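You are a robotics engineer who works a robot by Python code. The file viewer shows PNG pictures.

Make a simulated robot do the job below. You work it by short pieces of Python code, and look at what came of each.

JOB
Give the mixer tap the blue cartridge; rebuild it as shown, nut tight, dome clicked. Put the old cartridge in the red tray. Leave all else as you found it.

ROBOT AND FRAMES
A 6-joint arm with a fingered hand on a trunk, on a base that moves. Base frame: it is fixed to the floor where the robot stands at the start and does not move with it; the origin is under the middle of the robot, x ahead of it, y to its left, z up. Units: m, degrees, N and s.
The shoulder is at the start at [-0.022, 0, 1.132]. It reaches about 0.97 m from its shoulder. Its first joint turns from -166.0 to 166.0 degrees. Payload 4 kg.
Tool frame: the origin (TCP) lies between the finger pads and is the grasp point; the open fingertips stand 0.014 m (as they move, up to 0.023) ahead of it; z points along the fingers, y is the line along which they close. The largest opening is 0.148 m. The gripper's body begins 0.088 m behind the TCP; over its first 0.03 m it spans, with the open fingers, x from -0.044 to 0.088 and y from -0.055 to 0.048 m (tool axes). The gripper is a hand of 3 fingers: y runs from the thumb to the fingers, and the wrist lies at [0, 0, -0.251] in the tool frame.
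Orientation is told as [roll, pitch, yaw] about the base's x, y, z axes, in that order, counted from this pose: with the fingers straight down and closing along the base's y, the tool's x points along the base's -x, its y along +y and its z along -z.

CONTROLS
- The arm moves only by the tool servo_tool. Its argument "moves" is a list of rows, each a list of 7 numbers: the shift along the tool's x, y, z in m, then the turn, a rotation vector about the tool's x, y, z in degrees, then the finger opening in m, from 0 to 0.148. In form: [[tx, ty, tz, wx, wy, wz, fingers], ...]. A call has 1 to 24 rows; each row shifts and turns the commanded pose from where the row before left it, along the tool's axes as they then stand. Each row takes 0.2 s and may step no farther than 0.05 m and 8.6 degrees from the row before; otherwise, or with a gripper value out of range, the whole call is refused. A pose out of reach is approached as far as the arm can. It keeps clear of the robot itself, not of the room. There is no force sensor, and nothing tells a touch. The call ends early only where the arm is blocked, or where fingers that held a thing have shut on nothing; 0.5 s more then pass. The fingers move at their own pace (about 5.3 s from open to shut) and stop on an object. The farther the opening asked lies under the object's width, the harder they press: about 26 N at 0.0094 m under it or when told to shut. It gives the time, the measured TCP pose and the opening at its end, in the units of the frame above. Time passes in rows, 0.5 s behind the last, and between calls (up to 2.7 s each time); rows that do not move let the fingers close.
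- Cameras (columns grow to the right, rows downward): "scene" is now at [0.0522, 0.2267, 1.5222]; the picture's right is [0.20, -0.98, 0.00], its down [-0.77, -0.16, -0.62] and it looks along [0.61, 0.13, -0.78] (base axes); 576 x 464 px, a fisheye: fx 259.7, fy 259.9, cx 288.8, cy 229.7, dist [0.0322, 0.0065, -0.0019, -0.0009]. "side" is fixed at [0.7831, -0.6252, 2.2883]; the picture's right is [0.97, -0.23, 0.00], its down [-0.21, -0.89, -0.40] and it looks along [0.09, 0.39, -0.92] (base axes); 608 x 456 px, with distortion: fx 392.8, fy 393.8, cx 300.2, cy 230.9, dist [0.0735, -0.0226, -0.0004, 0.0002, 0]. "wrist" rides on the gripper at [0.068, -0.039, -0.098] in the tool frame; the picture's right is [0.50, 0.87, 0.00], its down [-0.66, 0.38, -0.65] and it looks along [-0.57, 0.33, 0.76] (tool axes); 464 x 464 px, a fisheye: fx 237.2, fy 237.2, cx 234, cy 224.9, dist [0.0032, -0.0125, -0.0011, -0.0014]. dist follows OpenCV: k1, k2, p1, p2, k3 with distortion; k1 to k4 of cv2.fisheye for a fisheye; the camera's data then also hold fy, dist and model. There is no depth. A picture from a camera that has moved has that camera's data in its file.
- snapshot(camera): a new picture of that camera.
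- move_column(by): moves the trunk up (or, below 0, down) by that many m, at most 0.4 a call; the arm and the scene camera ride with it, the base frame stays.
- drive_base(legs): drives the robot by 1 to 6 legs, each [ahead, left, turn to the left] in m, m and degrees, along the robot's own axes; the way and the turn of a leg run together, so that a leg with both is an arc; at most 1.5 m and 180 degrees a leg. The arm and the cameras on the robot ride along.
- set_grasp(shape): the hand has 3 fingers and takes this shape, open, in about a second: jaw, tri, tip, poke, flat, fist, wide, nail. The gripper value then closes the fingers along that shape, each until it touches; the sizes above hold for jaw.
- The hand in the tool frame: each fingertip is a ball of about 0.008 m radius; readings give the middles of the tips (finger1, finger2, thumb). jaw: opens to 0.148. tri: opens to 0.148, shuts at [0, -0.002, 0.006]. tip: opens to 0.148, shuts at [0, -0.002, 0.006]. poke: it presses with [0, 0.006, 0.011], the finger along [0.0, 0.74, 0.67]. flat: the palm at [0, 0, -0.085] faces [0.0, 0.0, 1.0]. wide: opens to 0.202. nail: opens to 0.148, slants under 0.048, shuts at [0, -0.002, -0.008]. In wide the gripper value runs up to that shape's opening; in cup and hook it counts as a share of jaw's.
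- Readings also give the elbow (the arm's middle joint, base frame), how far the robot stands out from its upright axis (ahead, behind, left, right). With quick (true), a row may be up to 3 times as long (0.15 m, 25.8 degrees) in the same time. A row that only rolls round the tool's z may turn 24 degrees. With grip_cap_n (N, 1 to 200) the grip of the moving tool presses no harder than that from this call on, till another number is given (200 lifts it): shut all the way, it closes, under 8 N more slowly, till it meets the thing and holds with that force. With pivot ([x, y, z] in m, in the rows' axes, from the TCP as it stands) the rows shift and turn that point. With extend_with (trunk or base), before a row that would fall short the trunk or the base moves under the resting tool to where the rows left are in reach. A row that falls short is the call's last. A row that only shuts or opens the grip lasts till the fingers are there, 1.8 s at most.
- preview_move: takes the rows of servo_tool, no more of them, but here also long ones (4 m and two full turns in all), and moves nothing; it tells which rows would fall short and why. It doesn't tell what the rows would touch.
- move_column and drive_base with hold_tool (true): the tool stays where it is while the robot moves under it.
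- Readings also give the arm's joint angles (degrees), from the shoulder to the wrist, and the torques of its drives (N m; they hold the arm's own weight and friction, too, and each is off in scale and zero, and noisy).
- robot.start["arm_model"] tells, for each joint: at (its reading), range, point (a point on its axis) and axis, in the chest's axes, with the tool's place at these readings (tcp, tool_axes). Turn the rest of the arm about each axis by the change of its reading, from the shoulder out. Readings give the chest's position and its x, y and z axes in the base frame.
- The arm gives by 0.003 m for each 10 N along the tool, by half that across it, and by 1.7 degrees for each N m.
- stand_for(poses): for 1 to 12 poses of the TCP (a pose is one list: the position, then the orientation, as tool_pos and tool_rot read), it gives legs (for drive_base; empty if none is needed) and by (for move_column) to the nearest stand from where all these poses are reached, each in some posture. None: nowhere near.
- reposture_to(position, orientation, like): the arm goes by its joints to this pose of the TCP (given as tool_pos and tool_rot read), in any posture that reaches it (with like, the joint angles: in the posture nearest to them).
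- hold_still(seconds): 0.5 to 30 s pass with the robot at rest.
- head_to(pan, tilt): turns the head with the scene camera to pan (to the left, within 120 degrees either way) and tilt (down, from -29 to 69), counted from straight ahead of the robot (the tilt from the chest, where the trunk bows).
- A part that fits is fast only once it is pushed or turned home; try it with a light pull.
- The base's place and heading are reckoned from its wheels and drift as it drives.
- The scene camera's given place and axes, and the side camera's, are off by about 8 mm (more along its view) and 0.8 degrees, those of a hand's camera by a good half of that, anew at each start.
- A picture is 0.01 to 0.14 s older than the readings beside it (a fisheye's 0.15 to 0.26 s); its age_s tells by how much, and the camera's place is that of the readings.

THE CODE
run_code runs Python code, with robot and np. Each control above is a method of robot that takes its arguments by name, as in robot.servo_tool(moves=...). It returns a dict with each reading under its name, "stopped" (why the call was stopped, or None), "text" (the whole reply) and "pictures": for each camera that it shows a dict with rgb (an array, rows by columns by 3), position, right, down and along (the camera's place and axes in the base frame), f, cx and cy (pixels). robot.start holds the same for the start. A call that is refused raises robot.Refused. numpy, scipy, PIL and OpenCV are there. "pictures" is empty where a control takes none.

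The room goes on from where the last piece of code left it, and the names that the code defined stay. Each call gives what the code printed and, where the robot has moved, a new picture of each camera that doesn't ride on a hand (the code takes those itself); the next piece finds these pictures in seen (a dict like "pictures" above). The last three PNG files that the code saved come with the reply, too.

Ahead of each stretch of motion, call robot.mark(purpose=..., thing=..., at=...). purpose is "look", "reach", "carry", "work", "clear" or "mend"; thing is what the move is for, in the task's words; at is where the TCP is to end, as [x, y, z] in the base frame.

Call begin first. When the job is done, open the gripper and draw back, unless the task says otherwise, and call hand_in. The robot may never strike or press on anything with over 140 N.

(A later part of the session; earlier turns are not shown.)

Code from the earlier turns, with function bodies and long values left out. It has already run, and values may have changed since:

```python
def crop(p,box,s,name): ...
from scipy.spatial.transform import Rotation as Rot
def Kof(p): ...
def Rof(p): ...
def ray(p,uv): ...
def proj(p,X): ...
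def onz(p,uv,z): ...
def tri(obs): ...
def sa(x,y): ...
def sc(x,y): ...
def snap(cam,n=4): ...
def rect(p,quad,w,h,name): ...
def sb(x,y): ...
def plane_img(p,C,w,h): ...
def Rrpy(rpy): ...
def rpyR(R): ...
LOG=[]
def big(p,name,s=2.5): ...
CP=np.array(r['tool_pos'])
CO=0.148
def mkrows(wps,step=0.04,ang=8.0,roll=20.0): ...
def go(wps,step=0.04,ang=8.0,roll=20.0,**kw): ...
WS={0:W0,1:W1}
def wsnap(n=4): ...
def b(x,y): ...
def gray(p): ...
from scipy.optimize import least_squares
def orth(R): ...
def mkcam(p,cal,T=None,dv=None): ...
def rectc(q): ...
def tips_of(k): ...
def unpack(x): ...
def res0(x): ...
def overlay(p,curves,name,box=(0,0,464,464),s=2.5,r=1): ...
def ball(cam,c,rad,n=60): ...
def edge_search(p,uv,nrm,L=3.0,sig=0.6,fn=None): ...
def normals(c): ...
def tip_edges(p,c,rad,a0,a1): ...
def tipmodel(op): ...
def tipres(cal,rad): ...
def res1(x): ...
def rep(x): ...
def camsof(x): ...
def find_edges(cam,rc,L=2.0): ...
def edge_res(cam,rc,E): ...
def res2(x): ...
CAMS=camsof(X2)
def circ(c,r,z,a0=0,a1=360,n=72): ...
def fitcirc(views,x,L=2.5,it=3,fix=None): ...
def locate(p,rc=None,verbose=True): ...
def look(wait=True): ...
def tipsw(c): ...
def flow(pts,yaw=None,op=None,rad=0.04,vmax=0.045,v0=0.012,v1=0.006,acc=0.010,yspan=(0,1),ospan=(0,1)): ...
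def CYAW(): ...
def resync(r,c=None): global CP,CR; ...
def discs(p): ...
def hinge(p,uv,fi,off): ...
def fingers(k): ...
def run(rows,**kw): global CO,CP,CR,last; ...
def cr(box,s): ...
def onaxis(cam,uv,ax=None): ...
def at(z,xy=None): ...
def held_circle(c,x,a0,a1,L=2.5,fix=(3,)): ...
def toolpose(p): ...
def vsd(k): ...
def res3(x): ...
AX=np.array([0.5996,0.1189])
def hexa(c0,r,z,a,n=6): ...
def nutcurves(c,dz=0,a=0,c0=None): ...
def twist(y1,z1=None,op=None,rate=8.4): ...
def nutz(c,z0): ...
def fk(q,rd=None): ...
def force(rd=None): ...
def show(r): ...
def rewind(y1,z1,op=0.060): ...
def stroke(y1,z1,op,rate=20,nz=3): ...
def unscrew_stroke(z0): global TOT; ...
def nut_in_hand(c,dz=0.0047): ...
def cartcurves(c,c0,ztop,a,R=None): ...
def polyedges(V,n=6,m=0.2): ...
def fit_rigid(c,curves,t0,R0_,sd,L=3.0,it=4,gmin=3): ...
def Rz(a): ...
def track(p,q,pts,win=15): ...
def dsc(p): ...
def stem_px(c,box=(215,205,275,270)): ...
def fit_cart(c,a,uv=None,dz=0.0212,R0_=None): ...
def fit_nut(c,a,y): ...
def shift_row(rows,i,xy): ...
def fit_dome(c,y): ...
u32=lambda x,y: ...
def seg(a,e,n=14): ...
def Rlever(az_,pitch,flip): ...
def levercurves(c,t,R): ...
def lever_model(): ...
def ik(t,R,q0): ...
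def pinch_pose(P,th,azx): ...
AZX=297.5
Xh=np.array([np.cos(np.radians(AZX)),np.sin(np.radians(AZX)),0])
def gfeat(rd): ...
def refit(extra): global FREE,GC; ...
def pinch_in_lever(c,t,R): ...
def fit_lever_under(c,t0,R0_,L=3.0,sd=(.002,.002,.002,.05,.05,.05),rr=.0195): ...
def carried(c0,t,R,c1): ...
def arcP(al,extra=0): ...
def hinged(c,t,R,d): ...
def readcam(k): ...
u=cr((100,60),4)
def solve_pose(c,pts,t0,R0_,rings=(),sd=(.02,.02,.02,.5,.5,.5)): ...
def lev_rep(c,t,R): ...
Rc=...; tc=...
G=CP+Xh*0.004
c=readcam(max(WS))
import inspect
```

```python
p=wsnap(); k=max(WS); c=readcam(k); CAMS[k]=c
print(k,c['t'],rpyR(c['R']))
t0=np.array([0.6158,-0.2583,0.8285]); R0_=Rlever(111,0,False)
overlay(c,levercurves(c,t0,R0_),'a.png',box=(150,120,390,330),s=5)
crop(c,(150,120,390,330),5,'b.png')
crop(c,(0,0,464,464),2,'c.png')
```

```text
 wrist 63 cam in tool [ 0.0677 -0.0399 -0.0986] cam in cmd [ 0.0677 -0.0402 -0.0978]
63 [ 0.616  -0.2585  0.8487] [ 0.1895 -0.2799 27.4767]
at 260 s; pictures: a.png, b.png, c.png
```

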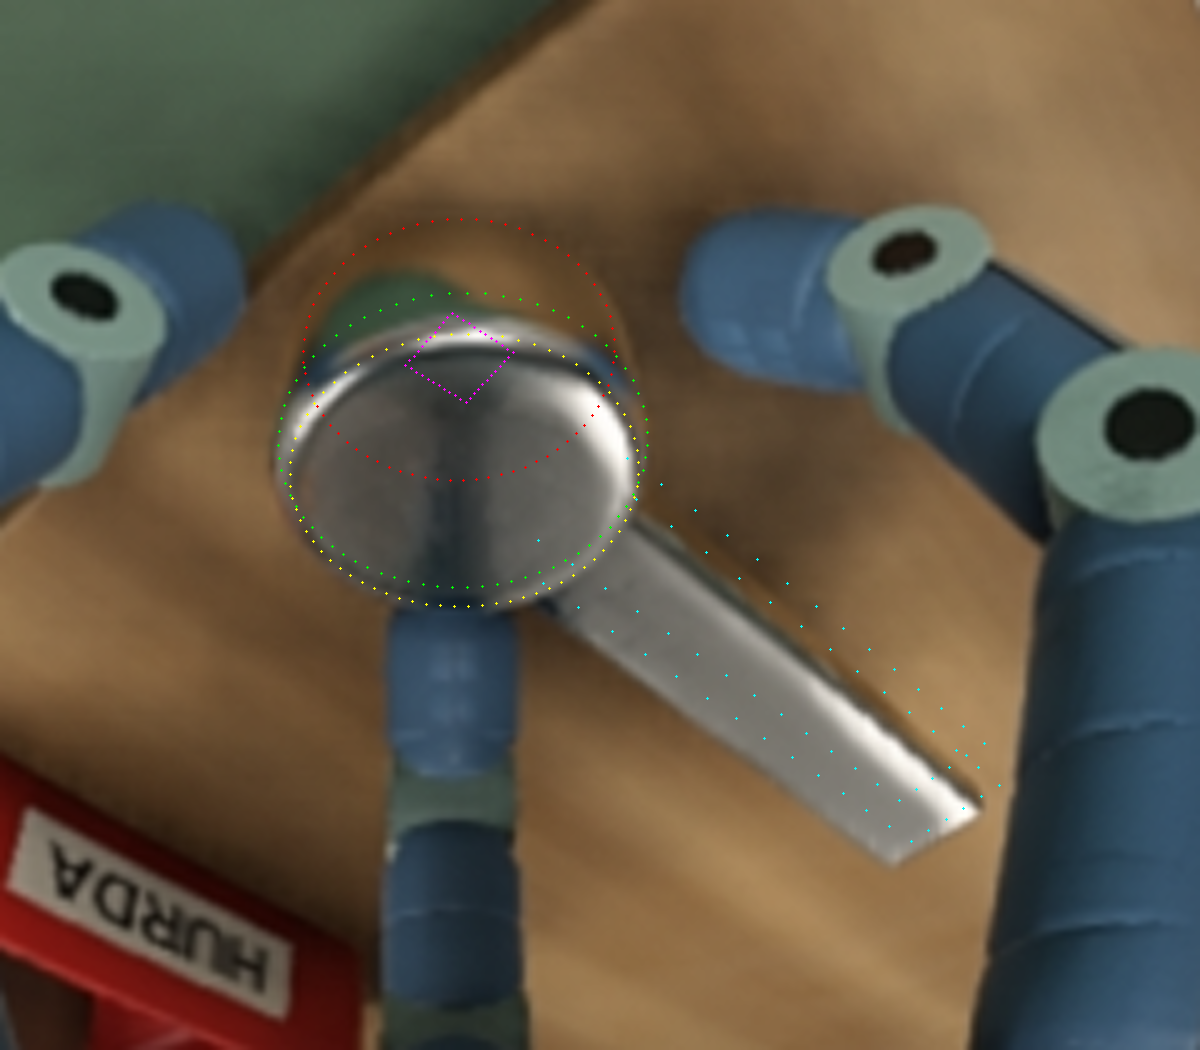

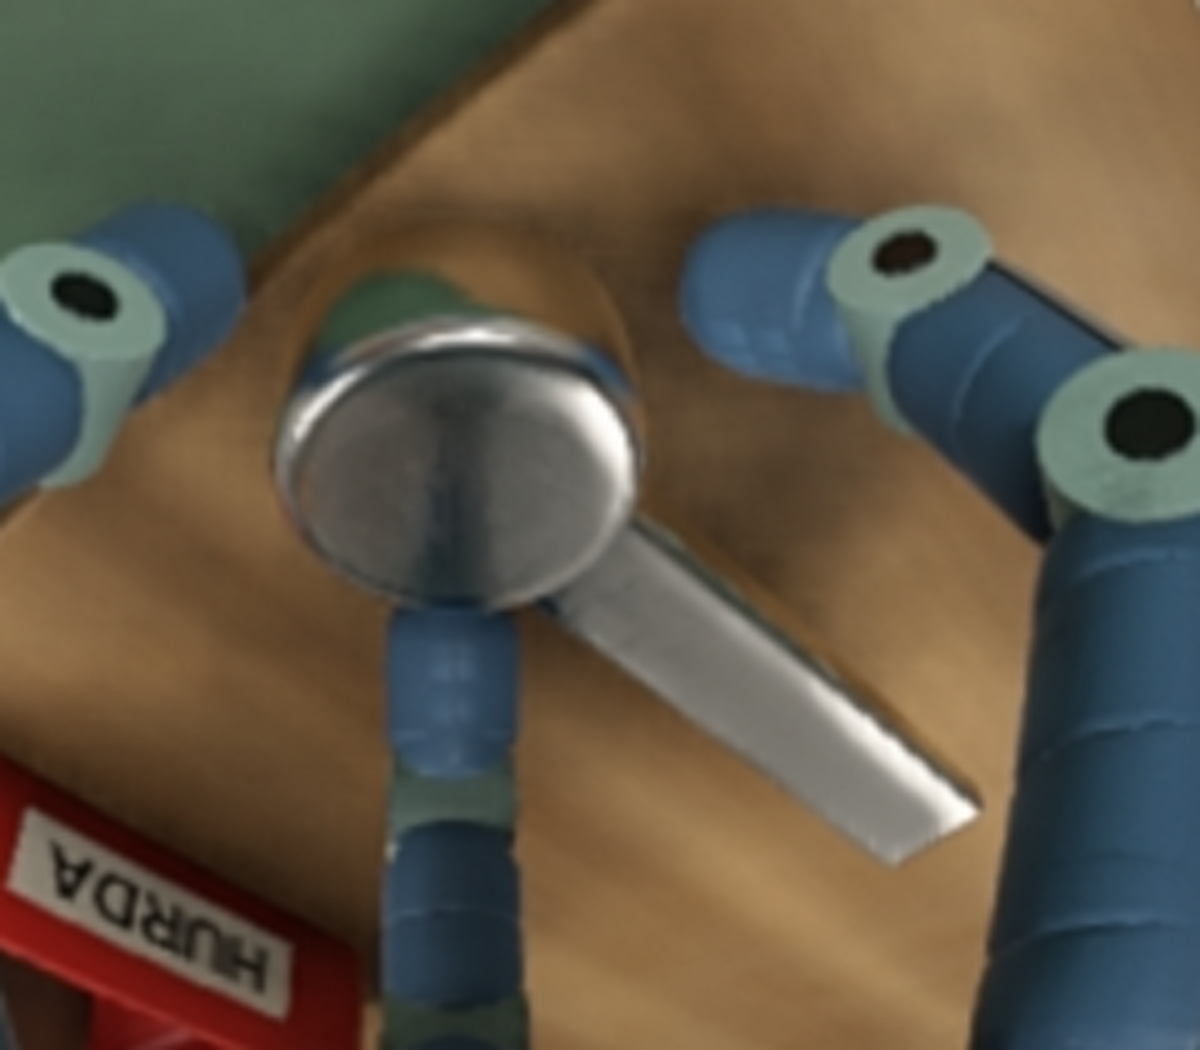

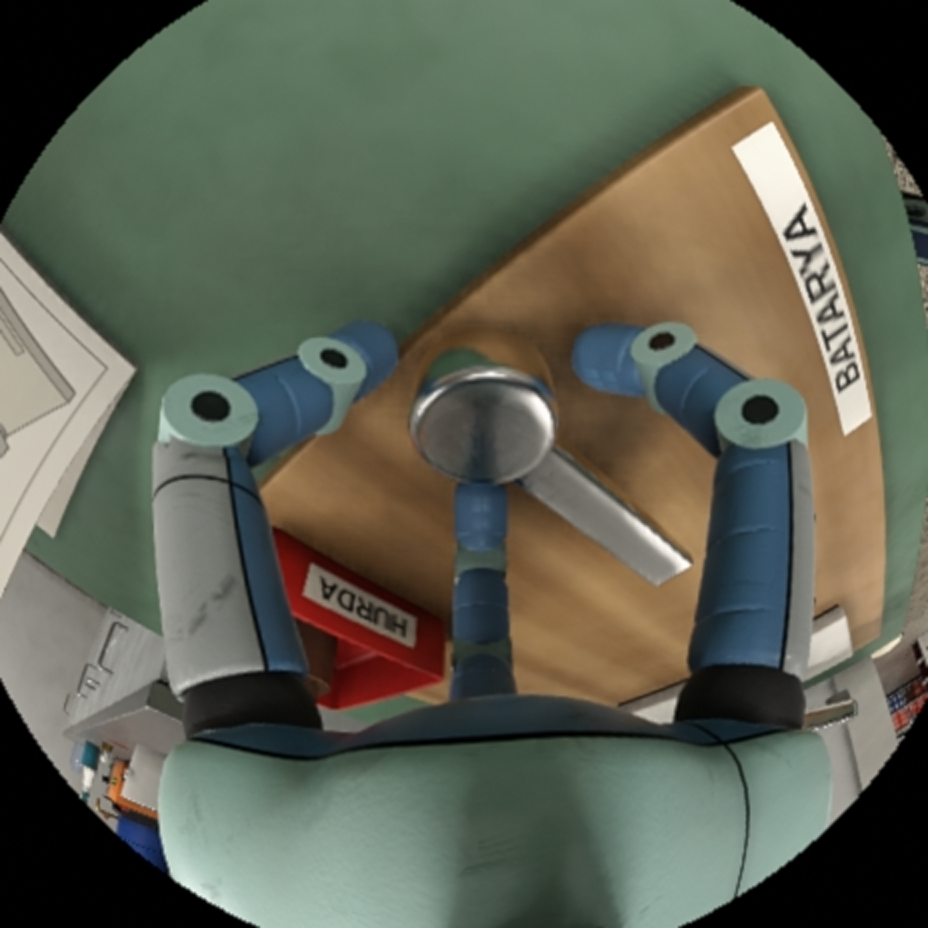

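```python
u=cr((150,120),5)
L=.0888
for sgn in (1,):
    A=onz(c,np.array(u(978,815)),0.8285+.0325);B=onz(c,np.array(u(895,865)),0.8285+.0325)
    print(A,B,np.linalg.norm(A-B),(A+B)/2-t0,np.degrees(np.arctan2(*((A+B)/2-t0)[[1,0]])),np.linalg.norm(((A+B)/2-t0)[:2]))
print('corner proj',[(proj(c,R0_@np.array([L,s*.008,.0325])+t0)-(150,120))*5 for s in(1,-1)])
# compare: the mounted lever at the start
c6=CAMS[6]
print(c6['t'],rpyR(c6['R']))
overlay(c6,levercurves(c6,np.array([AX[0],AX[1],.9605]),Rlever(191,0,False)),'a.png',box=(80,60,400,380),s=3.5)
crop(c6,(80,60,400,380),3.5,'b.png')
```

```text
[ 0.5809 -0.1724  0.861 ] [ 0.5953 -0.1675  0.861 ] 0.015204066662819041 [-0.0277  0.0883  0.0325] 107.42069095634339 0.09254862571558486
corner proj [array([996.8997, 782.508 ]), array([909.3106, 839.3234])]
[0.5996 0.1189 0.9754] [  0.1677  -0.1241 -18.9108]
at 260 s; pictures: a.png, b.png
```

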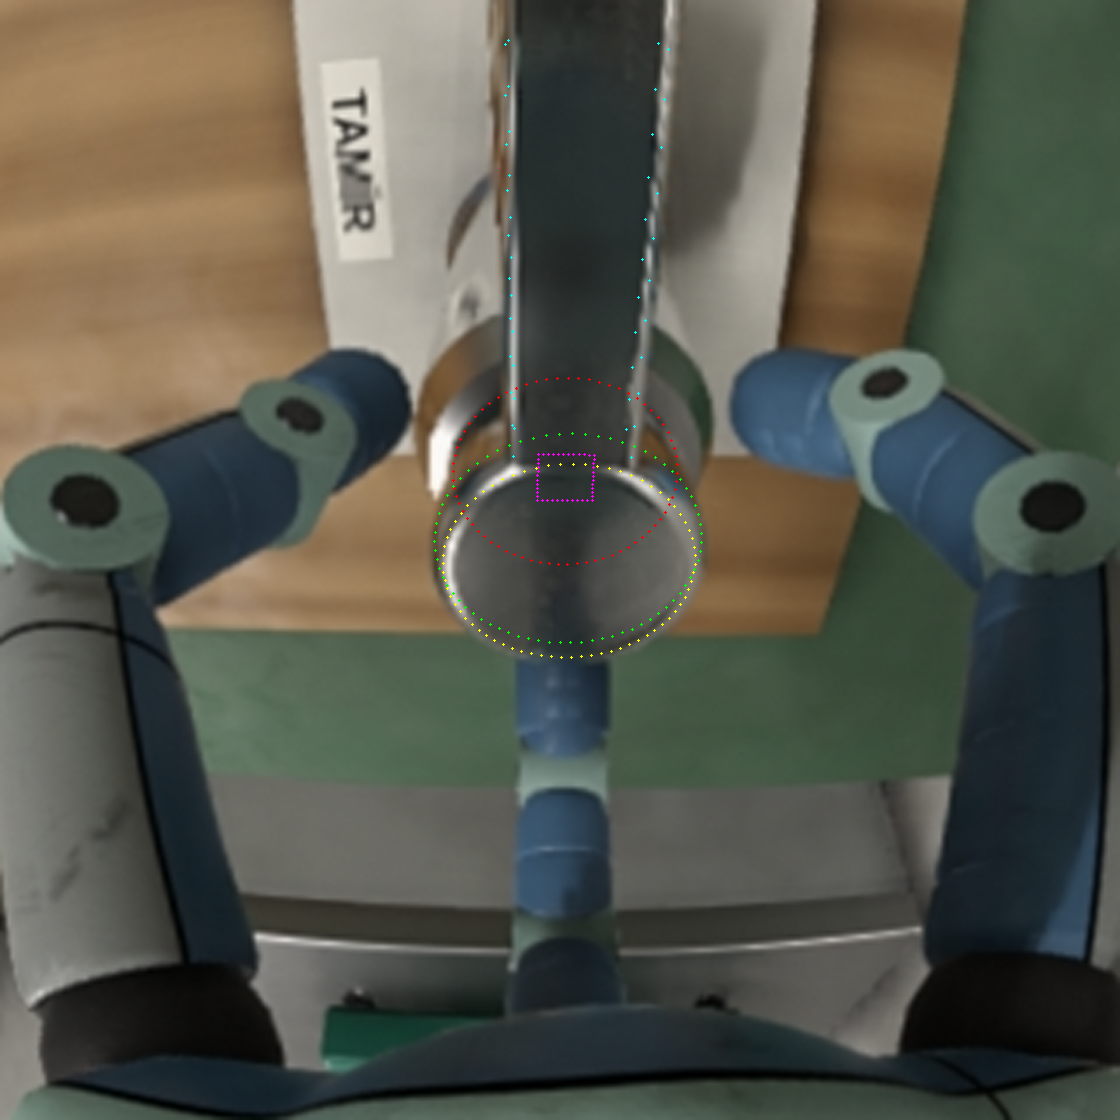

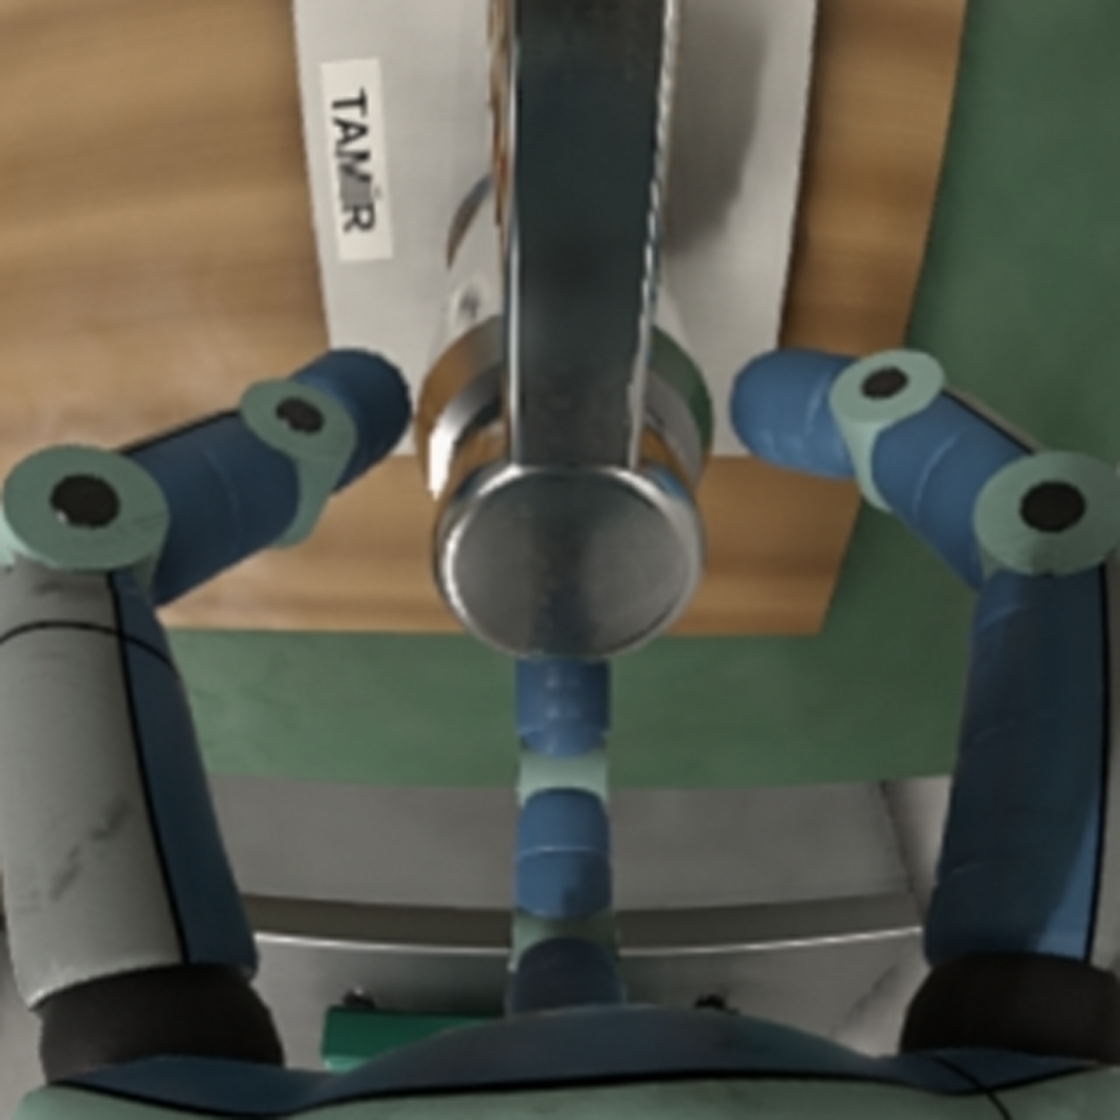

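```python
robot.mark(purpose='reach',thing='lever',at=[0.6154,-0.2583,0.8485])
r=go([(None,16.5,0.052),(None,None,0.032)],roll=6,grip_cap_n=6)
print({k:r[k] for k in r if 'tip' in k or 'finger' in k or 'thumb' in k})
r=robot.hold_still(seconds=0.5);show(r)
p=wsnap(); k=max(WS); c=readcam(k); CAMS[k]=c
t0=np.array([0.6158,-0.2583,0.8285]); R0_=Rlever(107.4,0,False)
overlay(c,levercurves(c,t0,R0_),'a.png',box=(150,120,390,330),s=5)
crop(c,(150,120,390,330),5,'b.png')
```

```text
t 261.3 [0.6157, -0.2581, 0.848] [0.2, 0.2, 16.4] open 0.037 tip r [26.6 25.8 25.5] z [6.6 6.4 5.7] q [17.0, 41.3, 0.0, 95.0, 3.6, 37.2, -126.2] tq [0.18, -15.96, 0.15, -6.16, -0.02, -0.04, -0.09]
   force on hand [ 0.1  0.7 -0.5] Mz_tool -0.04 in tool [-0.3  0.6  0.5]
 cmd [ 0.6154 -0.2583  0.8485] [ 0.   0.  16.5] meas-cmd mm [ 0.3  0.2 -0.5]
{'fingertips': [[0.0232, 0.0131, 0.0066], [-0.0226, 0.0125, 0.0064], [-0.0003, -0.0255, 0.0057]]}
t 261.8 [0.6157, -0.2581, 0.848] [0.2, 0.2, 16.4] open 0.037 tip r [26.6 25.8 25.5] z [6.6 6.4 5.7] q [17.0, 41.3, 0.0, 95.0, 3.6, 37.2, -126.2] tq [0.12, -16.11, 0.1, -6.06, 0.03, 0.06, -0.08]
   force on hand [ 0.4  0.3 -1. ] Mz_tool -0.06 in tool [-0.5  0.2  1. ]
 wrist 64 cam in tool [ 0.0684 -0.04   -0.0975] cam in cmd [ 0.0678 -0.0401 -0.0971]
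at 262 s; pictures: scene, side, a.png, b.png
```

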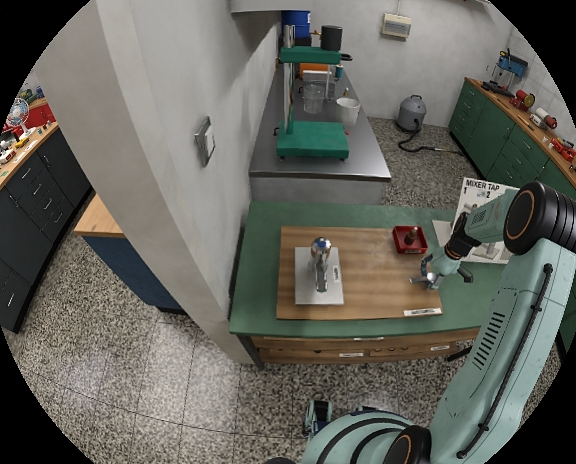

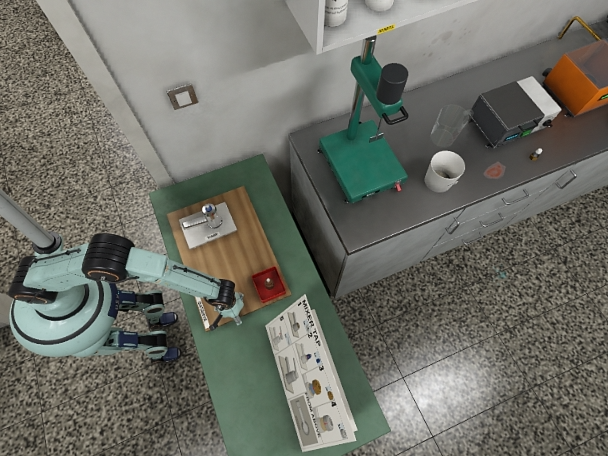

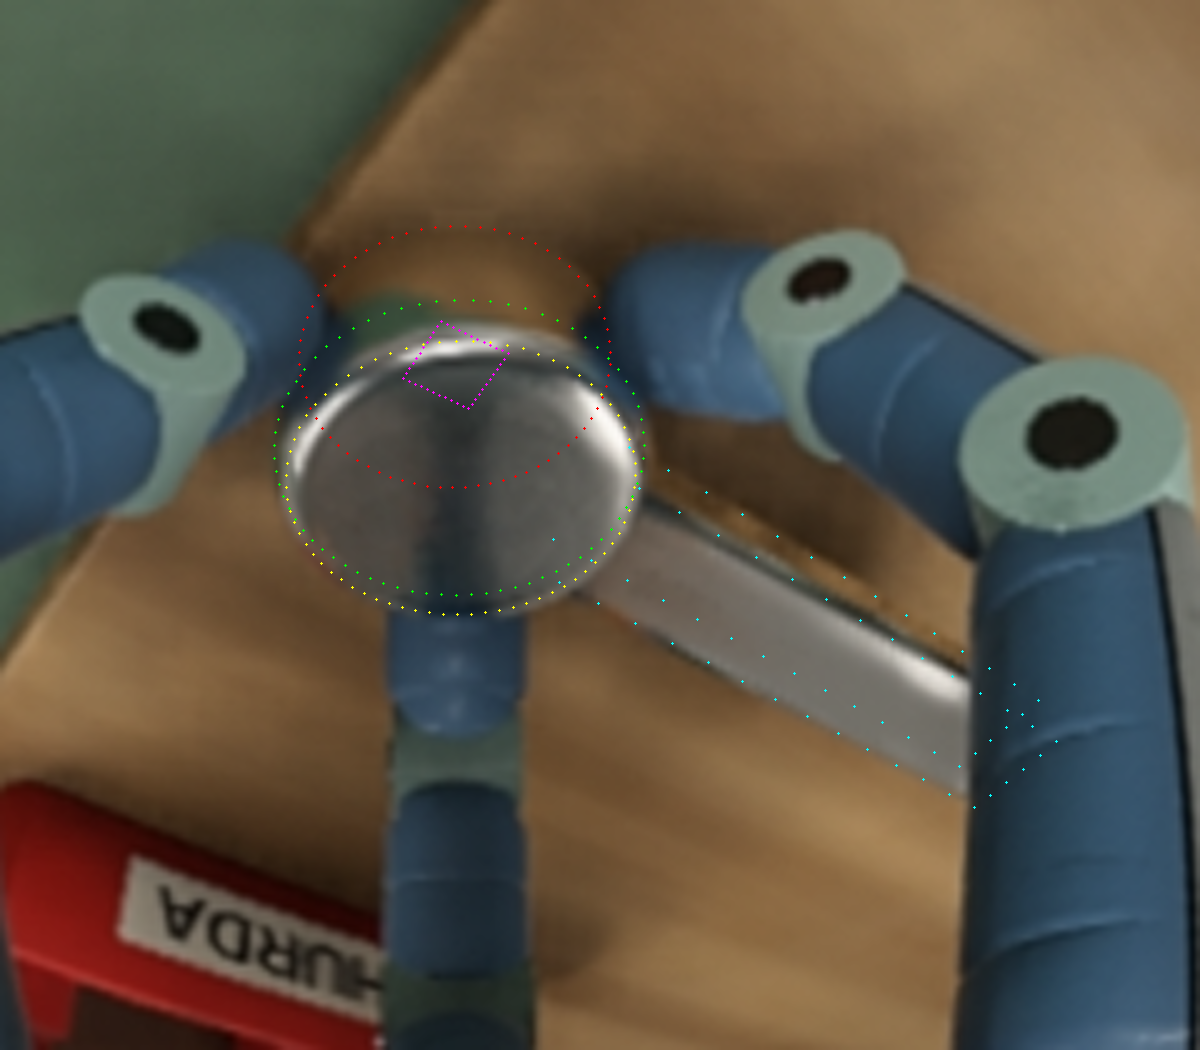

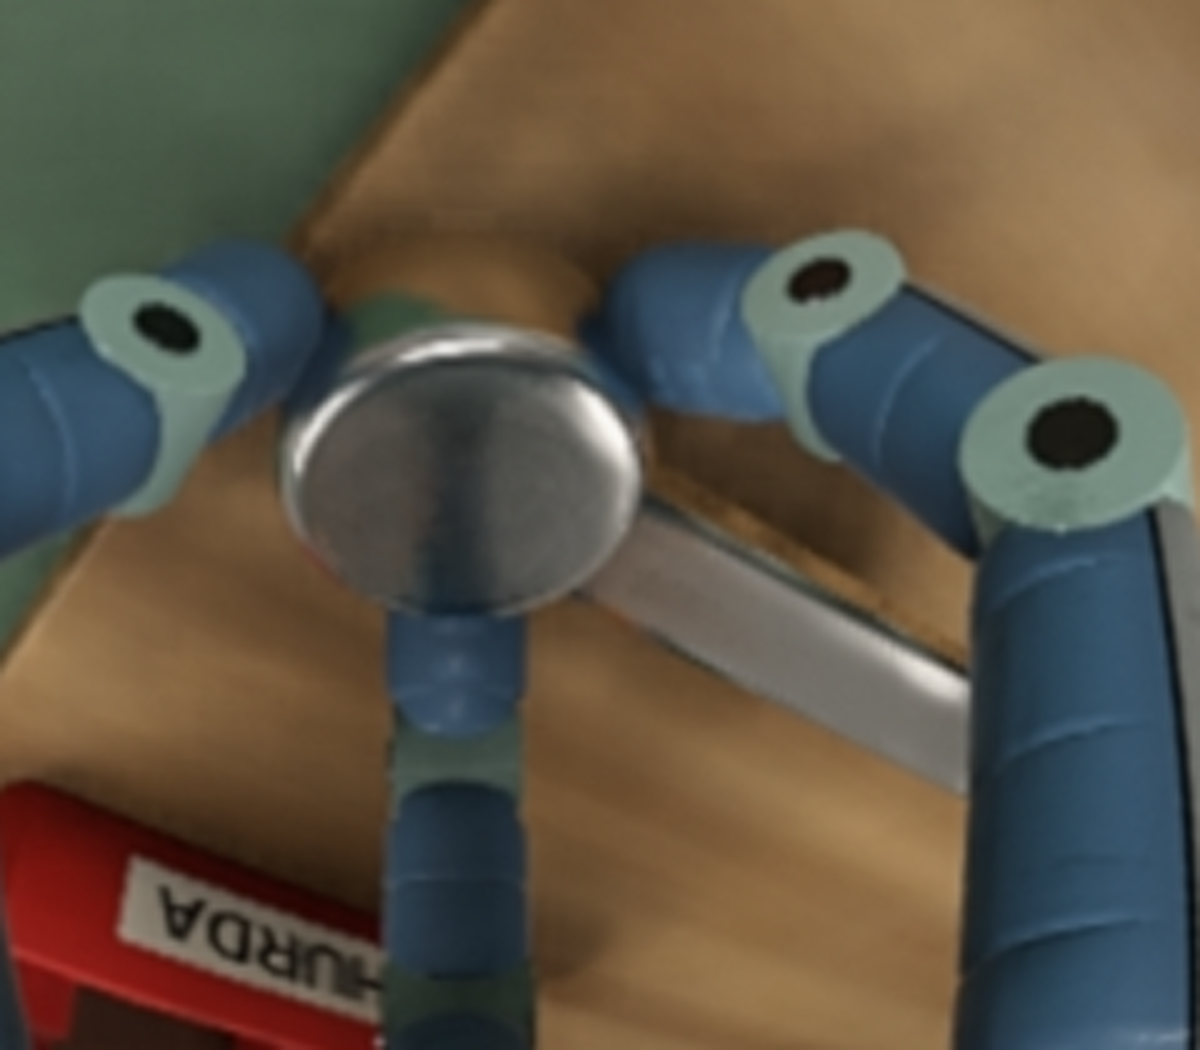

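```python
robot.mark(purpose='carry',thing='lever',at=[0.5992,0.1199,1.006])
r=go([(CP+[0,0,.003],None,None),(CP+[0,0,.009],None,None),(CP+[0,0,.015],None,None)])
r=robot.hold_still(seconds=0.5);show(r)
p=wsnap(); k=max(WS); c=readcam(k); CAMS[k]=c
u=cr((150,120),5)
LP=[u(450,345),u(300,440),u(615,430),u(460,610),u(800,570),u(930,670),u(800,710),u(900,760)]
print(track(WS[64],WS[k],LP).round(2))
crop(c,(150,120,390,330),5,'b.png')
wp=flow([[0.6154,-0.245,0.95],[0.603,0.02,1.03],[0.5992,0.1199,1.03],[0.5992,0.1199,1.008]],yaw=100.5,rad=[.06,.05,.02],vmax=0.028,v0=.006,v1=.004,acc=.005,yspan=(0.25,0.92))
rows=mkrows(wp);print(len(rows))
for w in wp: print(np.round(w[0],4),round(w[1],1))
print(robot.preview_move(moves=rows[:24])['text'])
```

```text
t 262.7 [0.615, -0.258, 0.865] [0.2, 0.2, 16.4] open 0.037 tip r [26.6 25.8 25.5] z [6.6 6.4 5.7] q [17.1, 39.7, 0.0, 95.2, 3.5, 38.6, -126.1] tq [0.27, -15.93, 0.31, -6.68, 0.01, 0.06, -0.07]
   force on hand [ 0.3  0.5 -1.2] Mz_tool -0.07 in tool [-0.5  0.4  1.2]
 cmd [ 0.6154 -0.2583  0.8635] [ 0.   0.  16.5] meas-cmd mm [-0.4  0.3  1.5]
t 263.2 [0.6151, -0.258, 0.8647] [0.2, 0.2, 16.4] open 0.037 tip r [26.6 25.8 25.5] z [6.6 6.4 5.7] q [17.1, 39.7, 0.0, 95.1, 3.5, 38.6, -126.1] tq [0.18, -16.25, 0.22, -6.46, 0.03, 0.06, -0.09]
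   force on hand [ 0.3  0.3 -1.5] Mz_tool -0.05 in tool [-0.4  0.2  1.5]
 wrist 65 cam in tool [ 0.0652 -0.0395 -0.0957] cam in cmd [ 0.0651 -0.0393 -0.097 ]
[[  0.    -0.03]
 [ -0.     0.  ]
 [ -0.01  -0.11]
 [ -0.05  -0.05]
 [-15.27  -8.67]
 [ -0.04  -0.14]
 [-10.02  -6.32]
 [-14.18  -9.11]]
23
[ 0.6154 -0.2574  0.8694] 16.5
[ 0.6154 -0.256   0.879 ] 16.5
[ 0.6154 -0.2538  0.8926] 16.5
[ 0.6153 -0.2494  0.9102] 16.5
[ 0.615  -0.2397  0.9305] 16.5
[ 0.6142 -0.2215  0.9503] 16.5
[ 0.6132 -0.1974  0.9639] 18.8
[ 0.6119 -0.171   0.9724] 26.3
[ 0.6107 -0.1444  0.9804] 33.7
[ 0.6094 -0.1178  0.9884] 41.2
[ 0.6082 -0.0912  0.9964] 48.7
[ 0.607  -0.0646  1.0045] 56.2
[ 0.6057 -0.0381  1.0125] 63.6
[ 0.6045 -0.0114  1.0201] 71.1
[0.6033 0.0158 1.0256] 78.6
[0.6021 0.0434 1.029 ] 86.0
[0.6012 0.0686 1.03  ] 92.8
[0.6004 0.0893 1.03  ] 98.4
[0.5997 0.1056 1.0295] 100.5
[0.5994 0.1159 1.0238] 100.5
[0.5992 0.1192 1.0165] 100.5
[0.5992 0.1198 1.012 ] 100.5
[0.5992 0.1199 1.008 ] 100.5
every row is in reach
fingertips at the last pose, as now bent (base frame): [[0.591, 0.095, 1.002], [0.582, 0.14, 1.002], [0.625, 0.125, 1.002]]
at 263 s; pictures: scene, side, b.png
```

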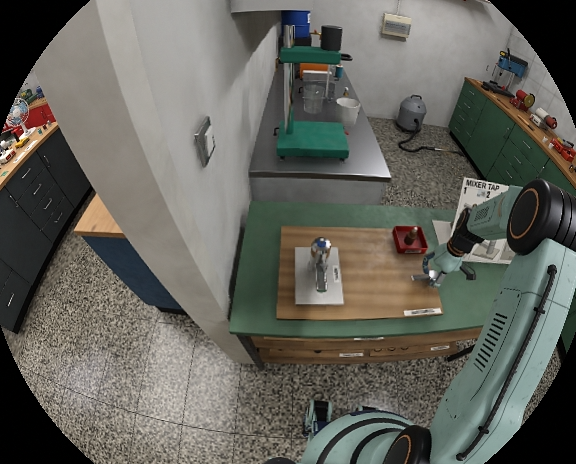

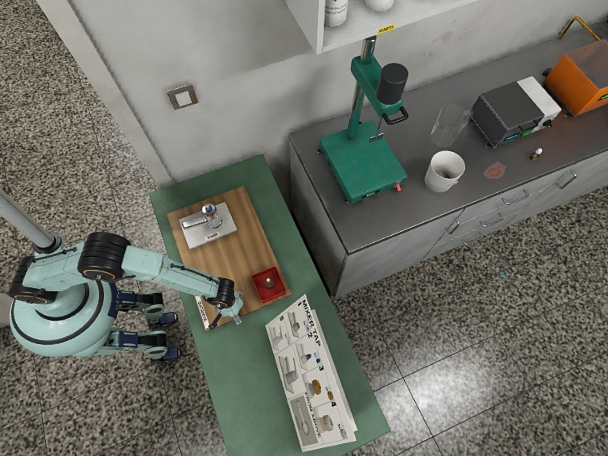

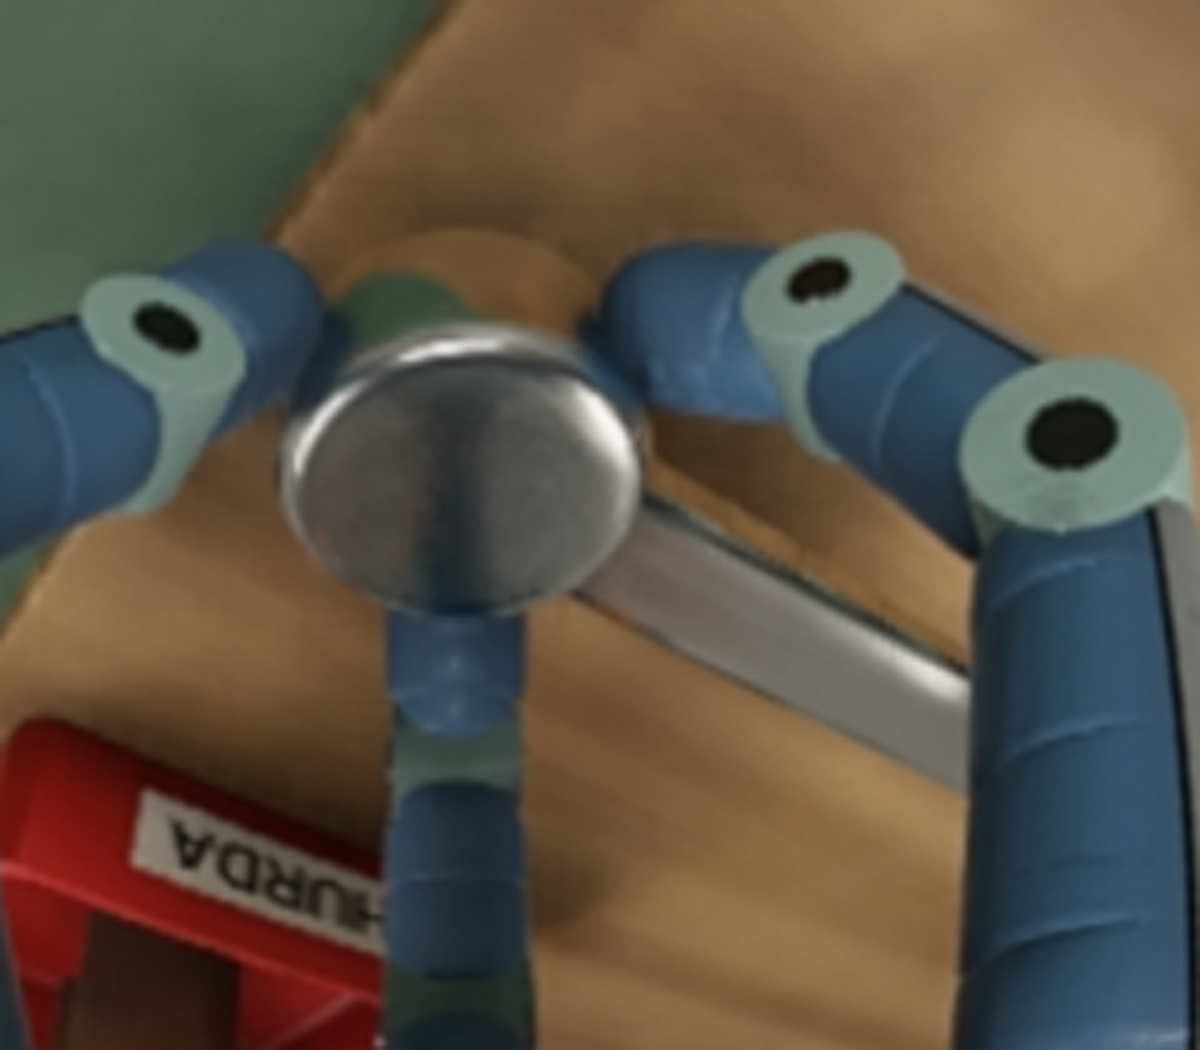

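```python
robot.mark(purpose='carry',thing='lever',at=[0.5992,0.1199,1.05])
wp=flow([[0.6154,-0.245,0.93],[0.603,0.03,1.05],[0.5992,0.1199,1.05]],yaw=100.5,rad=[.05,.06],vmax=0.027,v0=.006,v1=.004,acc=.005,yspan=(0.22,0.98))
rows=mkrows(wp);print(len(rows))
pv=robot.preview_move(moves=rows[:24])['text'];print(pv)
if 'every row' in pv and len(rows)<=24:
    r=go(wp)
    c=look(); k=max(WS)
    print(track(WS[64],WS[k],LP).round(2))
    crop(c,(150,90,390,330),5,'b.png')
    crop(c,(0,0,464,464),2,'c.png')
```

```text
22
every row is in reach
fingertips at the last pose, as now bent (base frame): [[0.591, 0.095, 1.044], [0.582, 0.14, 1.045], [0.625, 0.125, 1.044]]
t 267.9 [0.5996, 0.1188, 1.0496] [0.1, 0.0, 100.2] open 0.037 tip r [26.6 25.8 25.5] z [6.6 6.4 5.7] q [-24.8, 24.5, 0.0, 87.6, -3.5, 61.5, -163.8] tq [-2.06, -14.14, 0.15, -8.45, 0.01, -0.11, -0.14]
   force on hand [-0.5 -0.3 -0.5] Mz_tool 0.03 in tool [0.2 0.5 0.5]
 cmd [0.5992 0.1199 1.05  ] [  0.    0.  100.5] meas-cmd mm [ 0.4 -1.1 -0.4]
t 268.4 [0.5996, 0.1188, 1.0496] [0.1, -0.1, 100.2] open 0.037 tip r [26.6 25.8 25.5] z [6.6 6.4 5.7] q [-24.8, 24.5, 0.0, 87.6, -3.5, 61.4, -163.9] tq [-1.63, -14.27, 0.27, -8.31, 0.02, 0.01, -0.13]
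   force on hand [-0.1  0.  -0.7] Mz_tool 0.01 in tool [-0.   0.1  0.7]
 wrist 66 cam in tool [ 0.0672 -0.0398 -0.0976] cam in cmd [ 0.0687 -0.0398 -0.097 ]
 seen tool [0.601  0.118  1.0497] [ -0.01  -0.12 100.2 ] minus cmd mm [ 1.84 -1.93 -0.28] | camread-cmd [ 0.8 -0.9 -0.6] rms px 0.15 230
[[  -1.89   -0.93]
 [   3.15   -1.74]
 [ -12.31    4.16]
 [  -2.75  -11.49]
 [-186.31 -163.82]
 [ -11.95   -5.62]
 [ -41.32   -6.76]
 [ -48.54   25.42]]
at 268 s; pictures: scene, side, b.png, c.png
```

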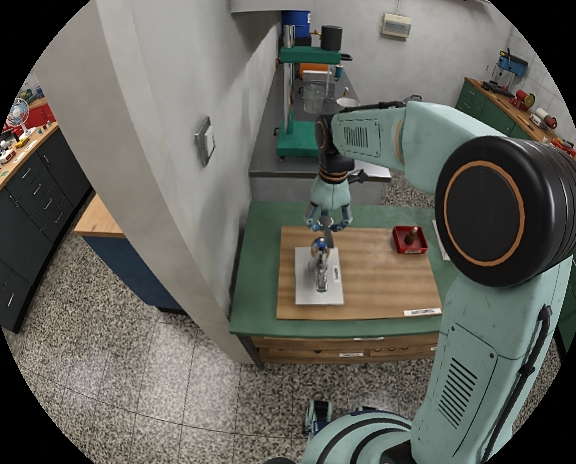

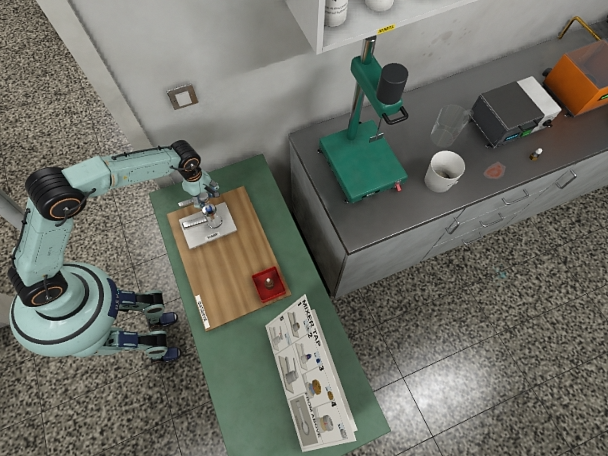

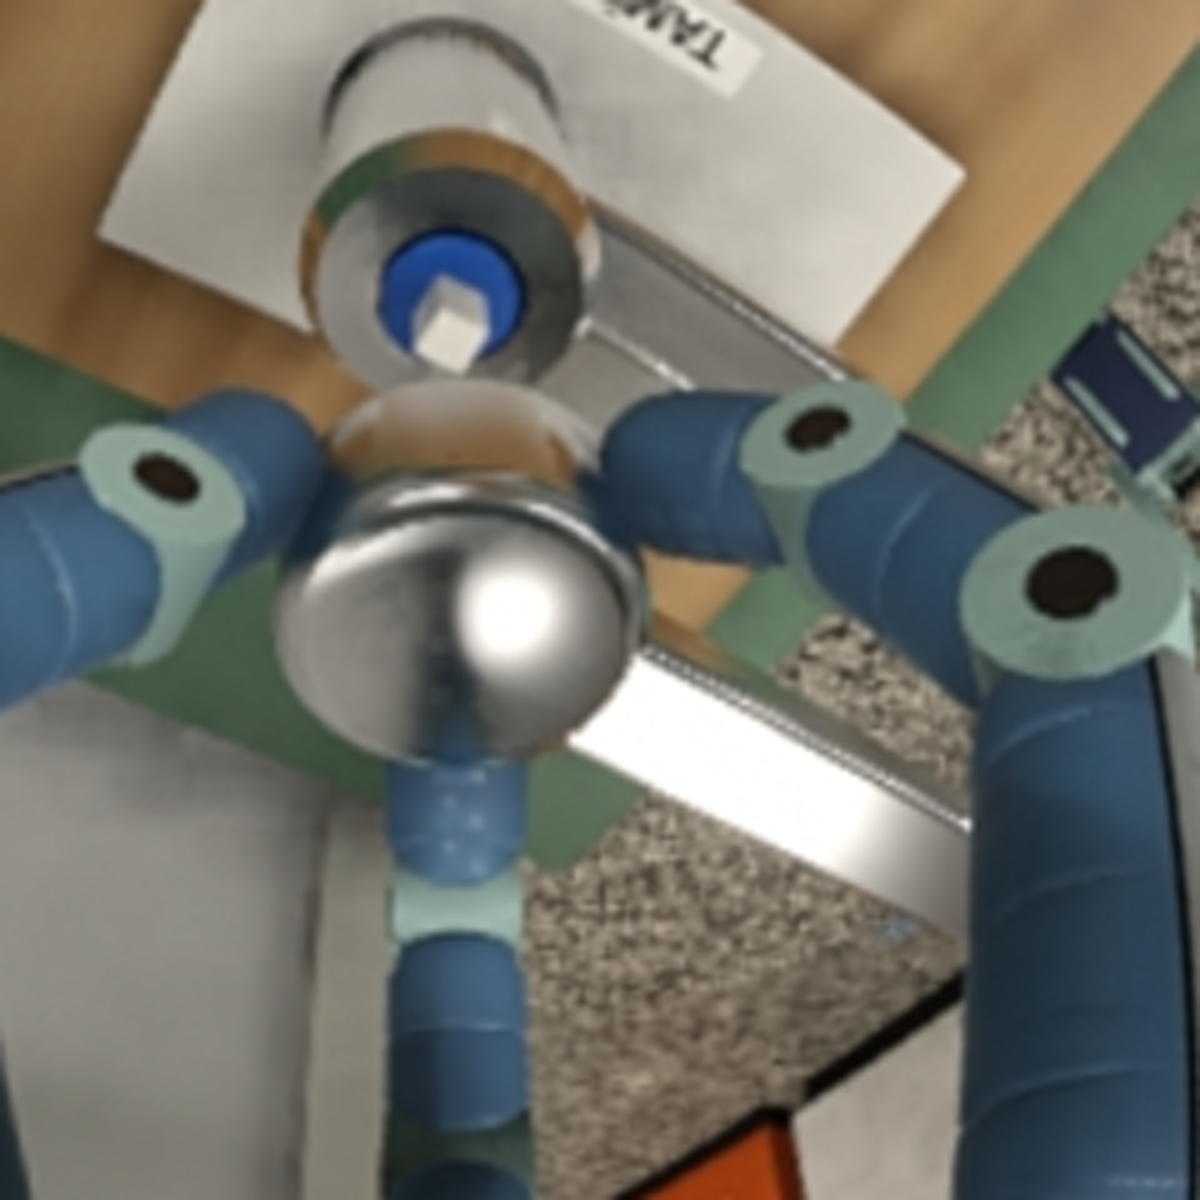

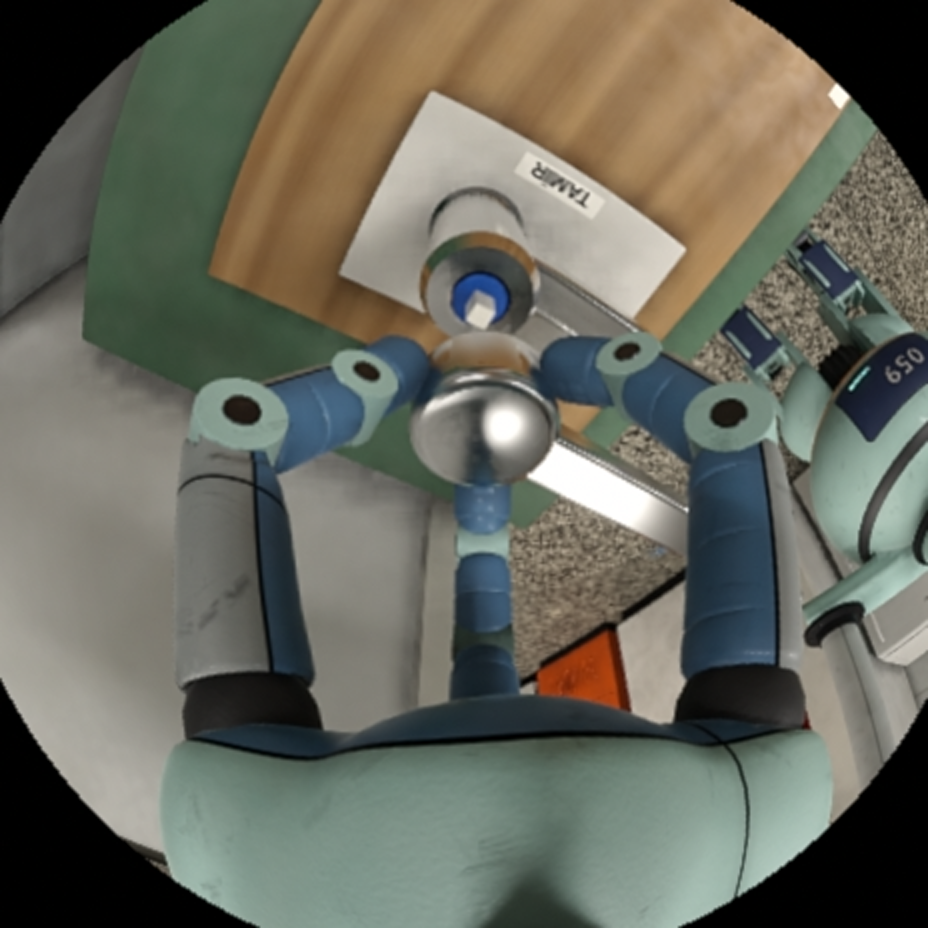

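```python
c=CAMS[66]
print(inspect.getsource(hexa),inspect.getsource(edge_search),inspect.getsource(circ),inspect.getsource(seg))
tl,Rl=carried(CAMS[64],np.array([0.6158,-0.2583,0.8285]),Rlever(107.4,0,False),c)
lev_rep(c,tl,Rl)
def sq(h,z,n=6,m=.75):
    P=np.array([[h,h],[-h,h],[-h,-h],[h,-h],[h,h]]);o=[]
    for a,b_ in zip(P[:-1],P[1:]):
        mid=(a+b_)/2;d=(b_-a)/2*m;o.append(seg([*(mid-d),z],[*(mid+d),z],n))
    return o
ts,Rs,cur=fit_rigid(c,sq(.0045,0),np.array([AX[0],AX[1],.978]),Rz(11.4),np.array([.003,.003,1e-5,1e-4,1e-4,.2]),L=2.5)
overlay(c,[np.concatenate(cur)]+[proj(c,circ(AX,.0132,.9595)),proj(c,circ(AX,.0245,.9595))],'a.png',box=(200,110,280,180),s=14)
overlay(c,levercurves(c,tl,Rl),'b.png',box=(190,150,360,290),s=7)
crop(c,(190,150,360,290),7,'c.png')
for k in sorted(CAMS):
    q=CAMS[k]
    if 't' in q and np.hypot(*(q['t'][:2]-AX))<.1: print(k,q['t'],rpyR(q['R'])[2].round(1))
```

```text
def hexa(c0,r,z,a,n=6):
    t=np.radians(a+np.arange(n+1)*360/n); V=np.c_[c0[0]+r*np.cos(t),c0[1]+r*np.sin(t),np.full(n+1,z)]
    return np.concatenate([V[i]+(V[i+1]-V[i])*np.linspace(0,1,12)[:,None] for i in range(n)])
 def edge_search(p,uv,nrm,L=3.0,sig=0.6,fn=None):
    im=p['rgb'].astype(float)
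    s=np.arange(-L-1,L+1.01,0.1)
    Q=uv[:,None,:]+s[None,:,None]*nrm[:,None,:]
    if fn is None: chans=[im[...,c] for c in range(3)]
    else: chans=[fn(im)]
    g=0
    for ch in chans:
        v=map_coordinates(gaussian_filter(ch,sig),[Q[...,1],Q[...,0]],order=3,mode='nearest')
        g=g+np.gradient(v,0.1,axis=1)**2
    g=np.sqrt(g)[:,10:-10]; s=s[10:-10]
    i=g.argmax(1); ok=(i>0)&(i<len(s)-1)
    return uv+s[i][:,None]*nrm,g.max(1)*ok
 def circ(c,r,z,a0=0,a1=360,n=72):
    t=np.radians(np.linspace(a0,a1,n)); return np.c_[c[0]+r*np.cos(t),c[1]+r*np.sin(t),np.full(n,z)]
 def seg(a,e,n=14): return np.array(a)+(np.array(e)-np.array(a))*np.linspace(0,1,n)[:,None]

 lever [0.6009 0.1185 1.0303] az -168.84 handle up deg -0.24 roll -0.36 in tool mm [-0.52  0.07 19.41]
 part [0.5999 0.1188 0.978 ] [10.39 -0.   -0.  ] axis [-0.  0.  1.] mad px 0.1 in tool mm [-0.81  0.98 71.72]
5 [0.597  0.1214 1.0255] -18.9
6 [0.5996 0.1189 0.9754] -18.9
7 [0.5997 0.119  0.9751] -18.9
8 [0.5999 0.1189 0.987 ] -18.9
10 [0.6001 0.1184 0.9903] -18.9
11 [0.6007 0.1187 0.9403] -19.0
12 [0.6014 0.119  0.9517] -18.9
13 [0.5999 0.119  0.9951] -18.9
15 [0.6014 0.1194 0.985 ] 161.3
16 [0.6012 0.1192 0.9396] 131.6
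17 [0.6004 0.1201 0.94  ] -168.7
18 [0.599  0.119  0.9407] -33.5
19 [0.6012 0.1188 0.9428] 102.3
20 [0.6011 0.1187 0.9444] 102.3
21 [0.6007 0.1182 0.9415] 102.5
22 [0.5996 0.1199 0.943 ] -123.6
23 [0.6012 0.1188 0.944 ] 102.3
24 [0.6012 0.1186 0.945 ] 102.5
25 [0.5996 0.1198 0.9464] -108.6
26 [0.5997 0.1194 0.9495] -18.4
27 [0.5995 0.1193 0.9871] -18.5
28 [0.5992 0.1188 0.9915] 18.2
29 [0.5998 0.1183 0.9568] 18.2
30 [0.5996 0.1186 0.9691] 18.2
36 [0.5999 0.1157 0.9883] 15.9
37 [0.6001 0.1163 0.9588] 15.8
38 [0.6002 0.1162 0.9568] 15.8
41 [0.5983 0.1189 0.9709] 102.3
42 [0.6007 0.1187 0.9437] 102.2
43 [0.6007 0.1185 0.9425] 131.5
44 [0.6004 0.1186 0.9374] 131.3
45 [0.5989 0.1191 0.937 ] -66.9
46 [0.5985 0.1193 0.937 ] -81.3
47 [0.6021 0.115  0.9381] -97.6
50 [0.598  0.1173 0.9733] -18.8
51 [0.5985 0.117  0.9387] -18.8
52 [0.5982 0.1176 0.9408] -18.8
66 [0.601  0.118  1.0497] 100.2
at 268 s; pictures: a.png, b.png, c.png
```

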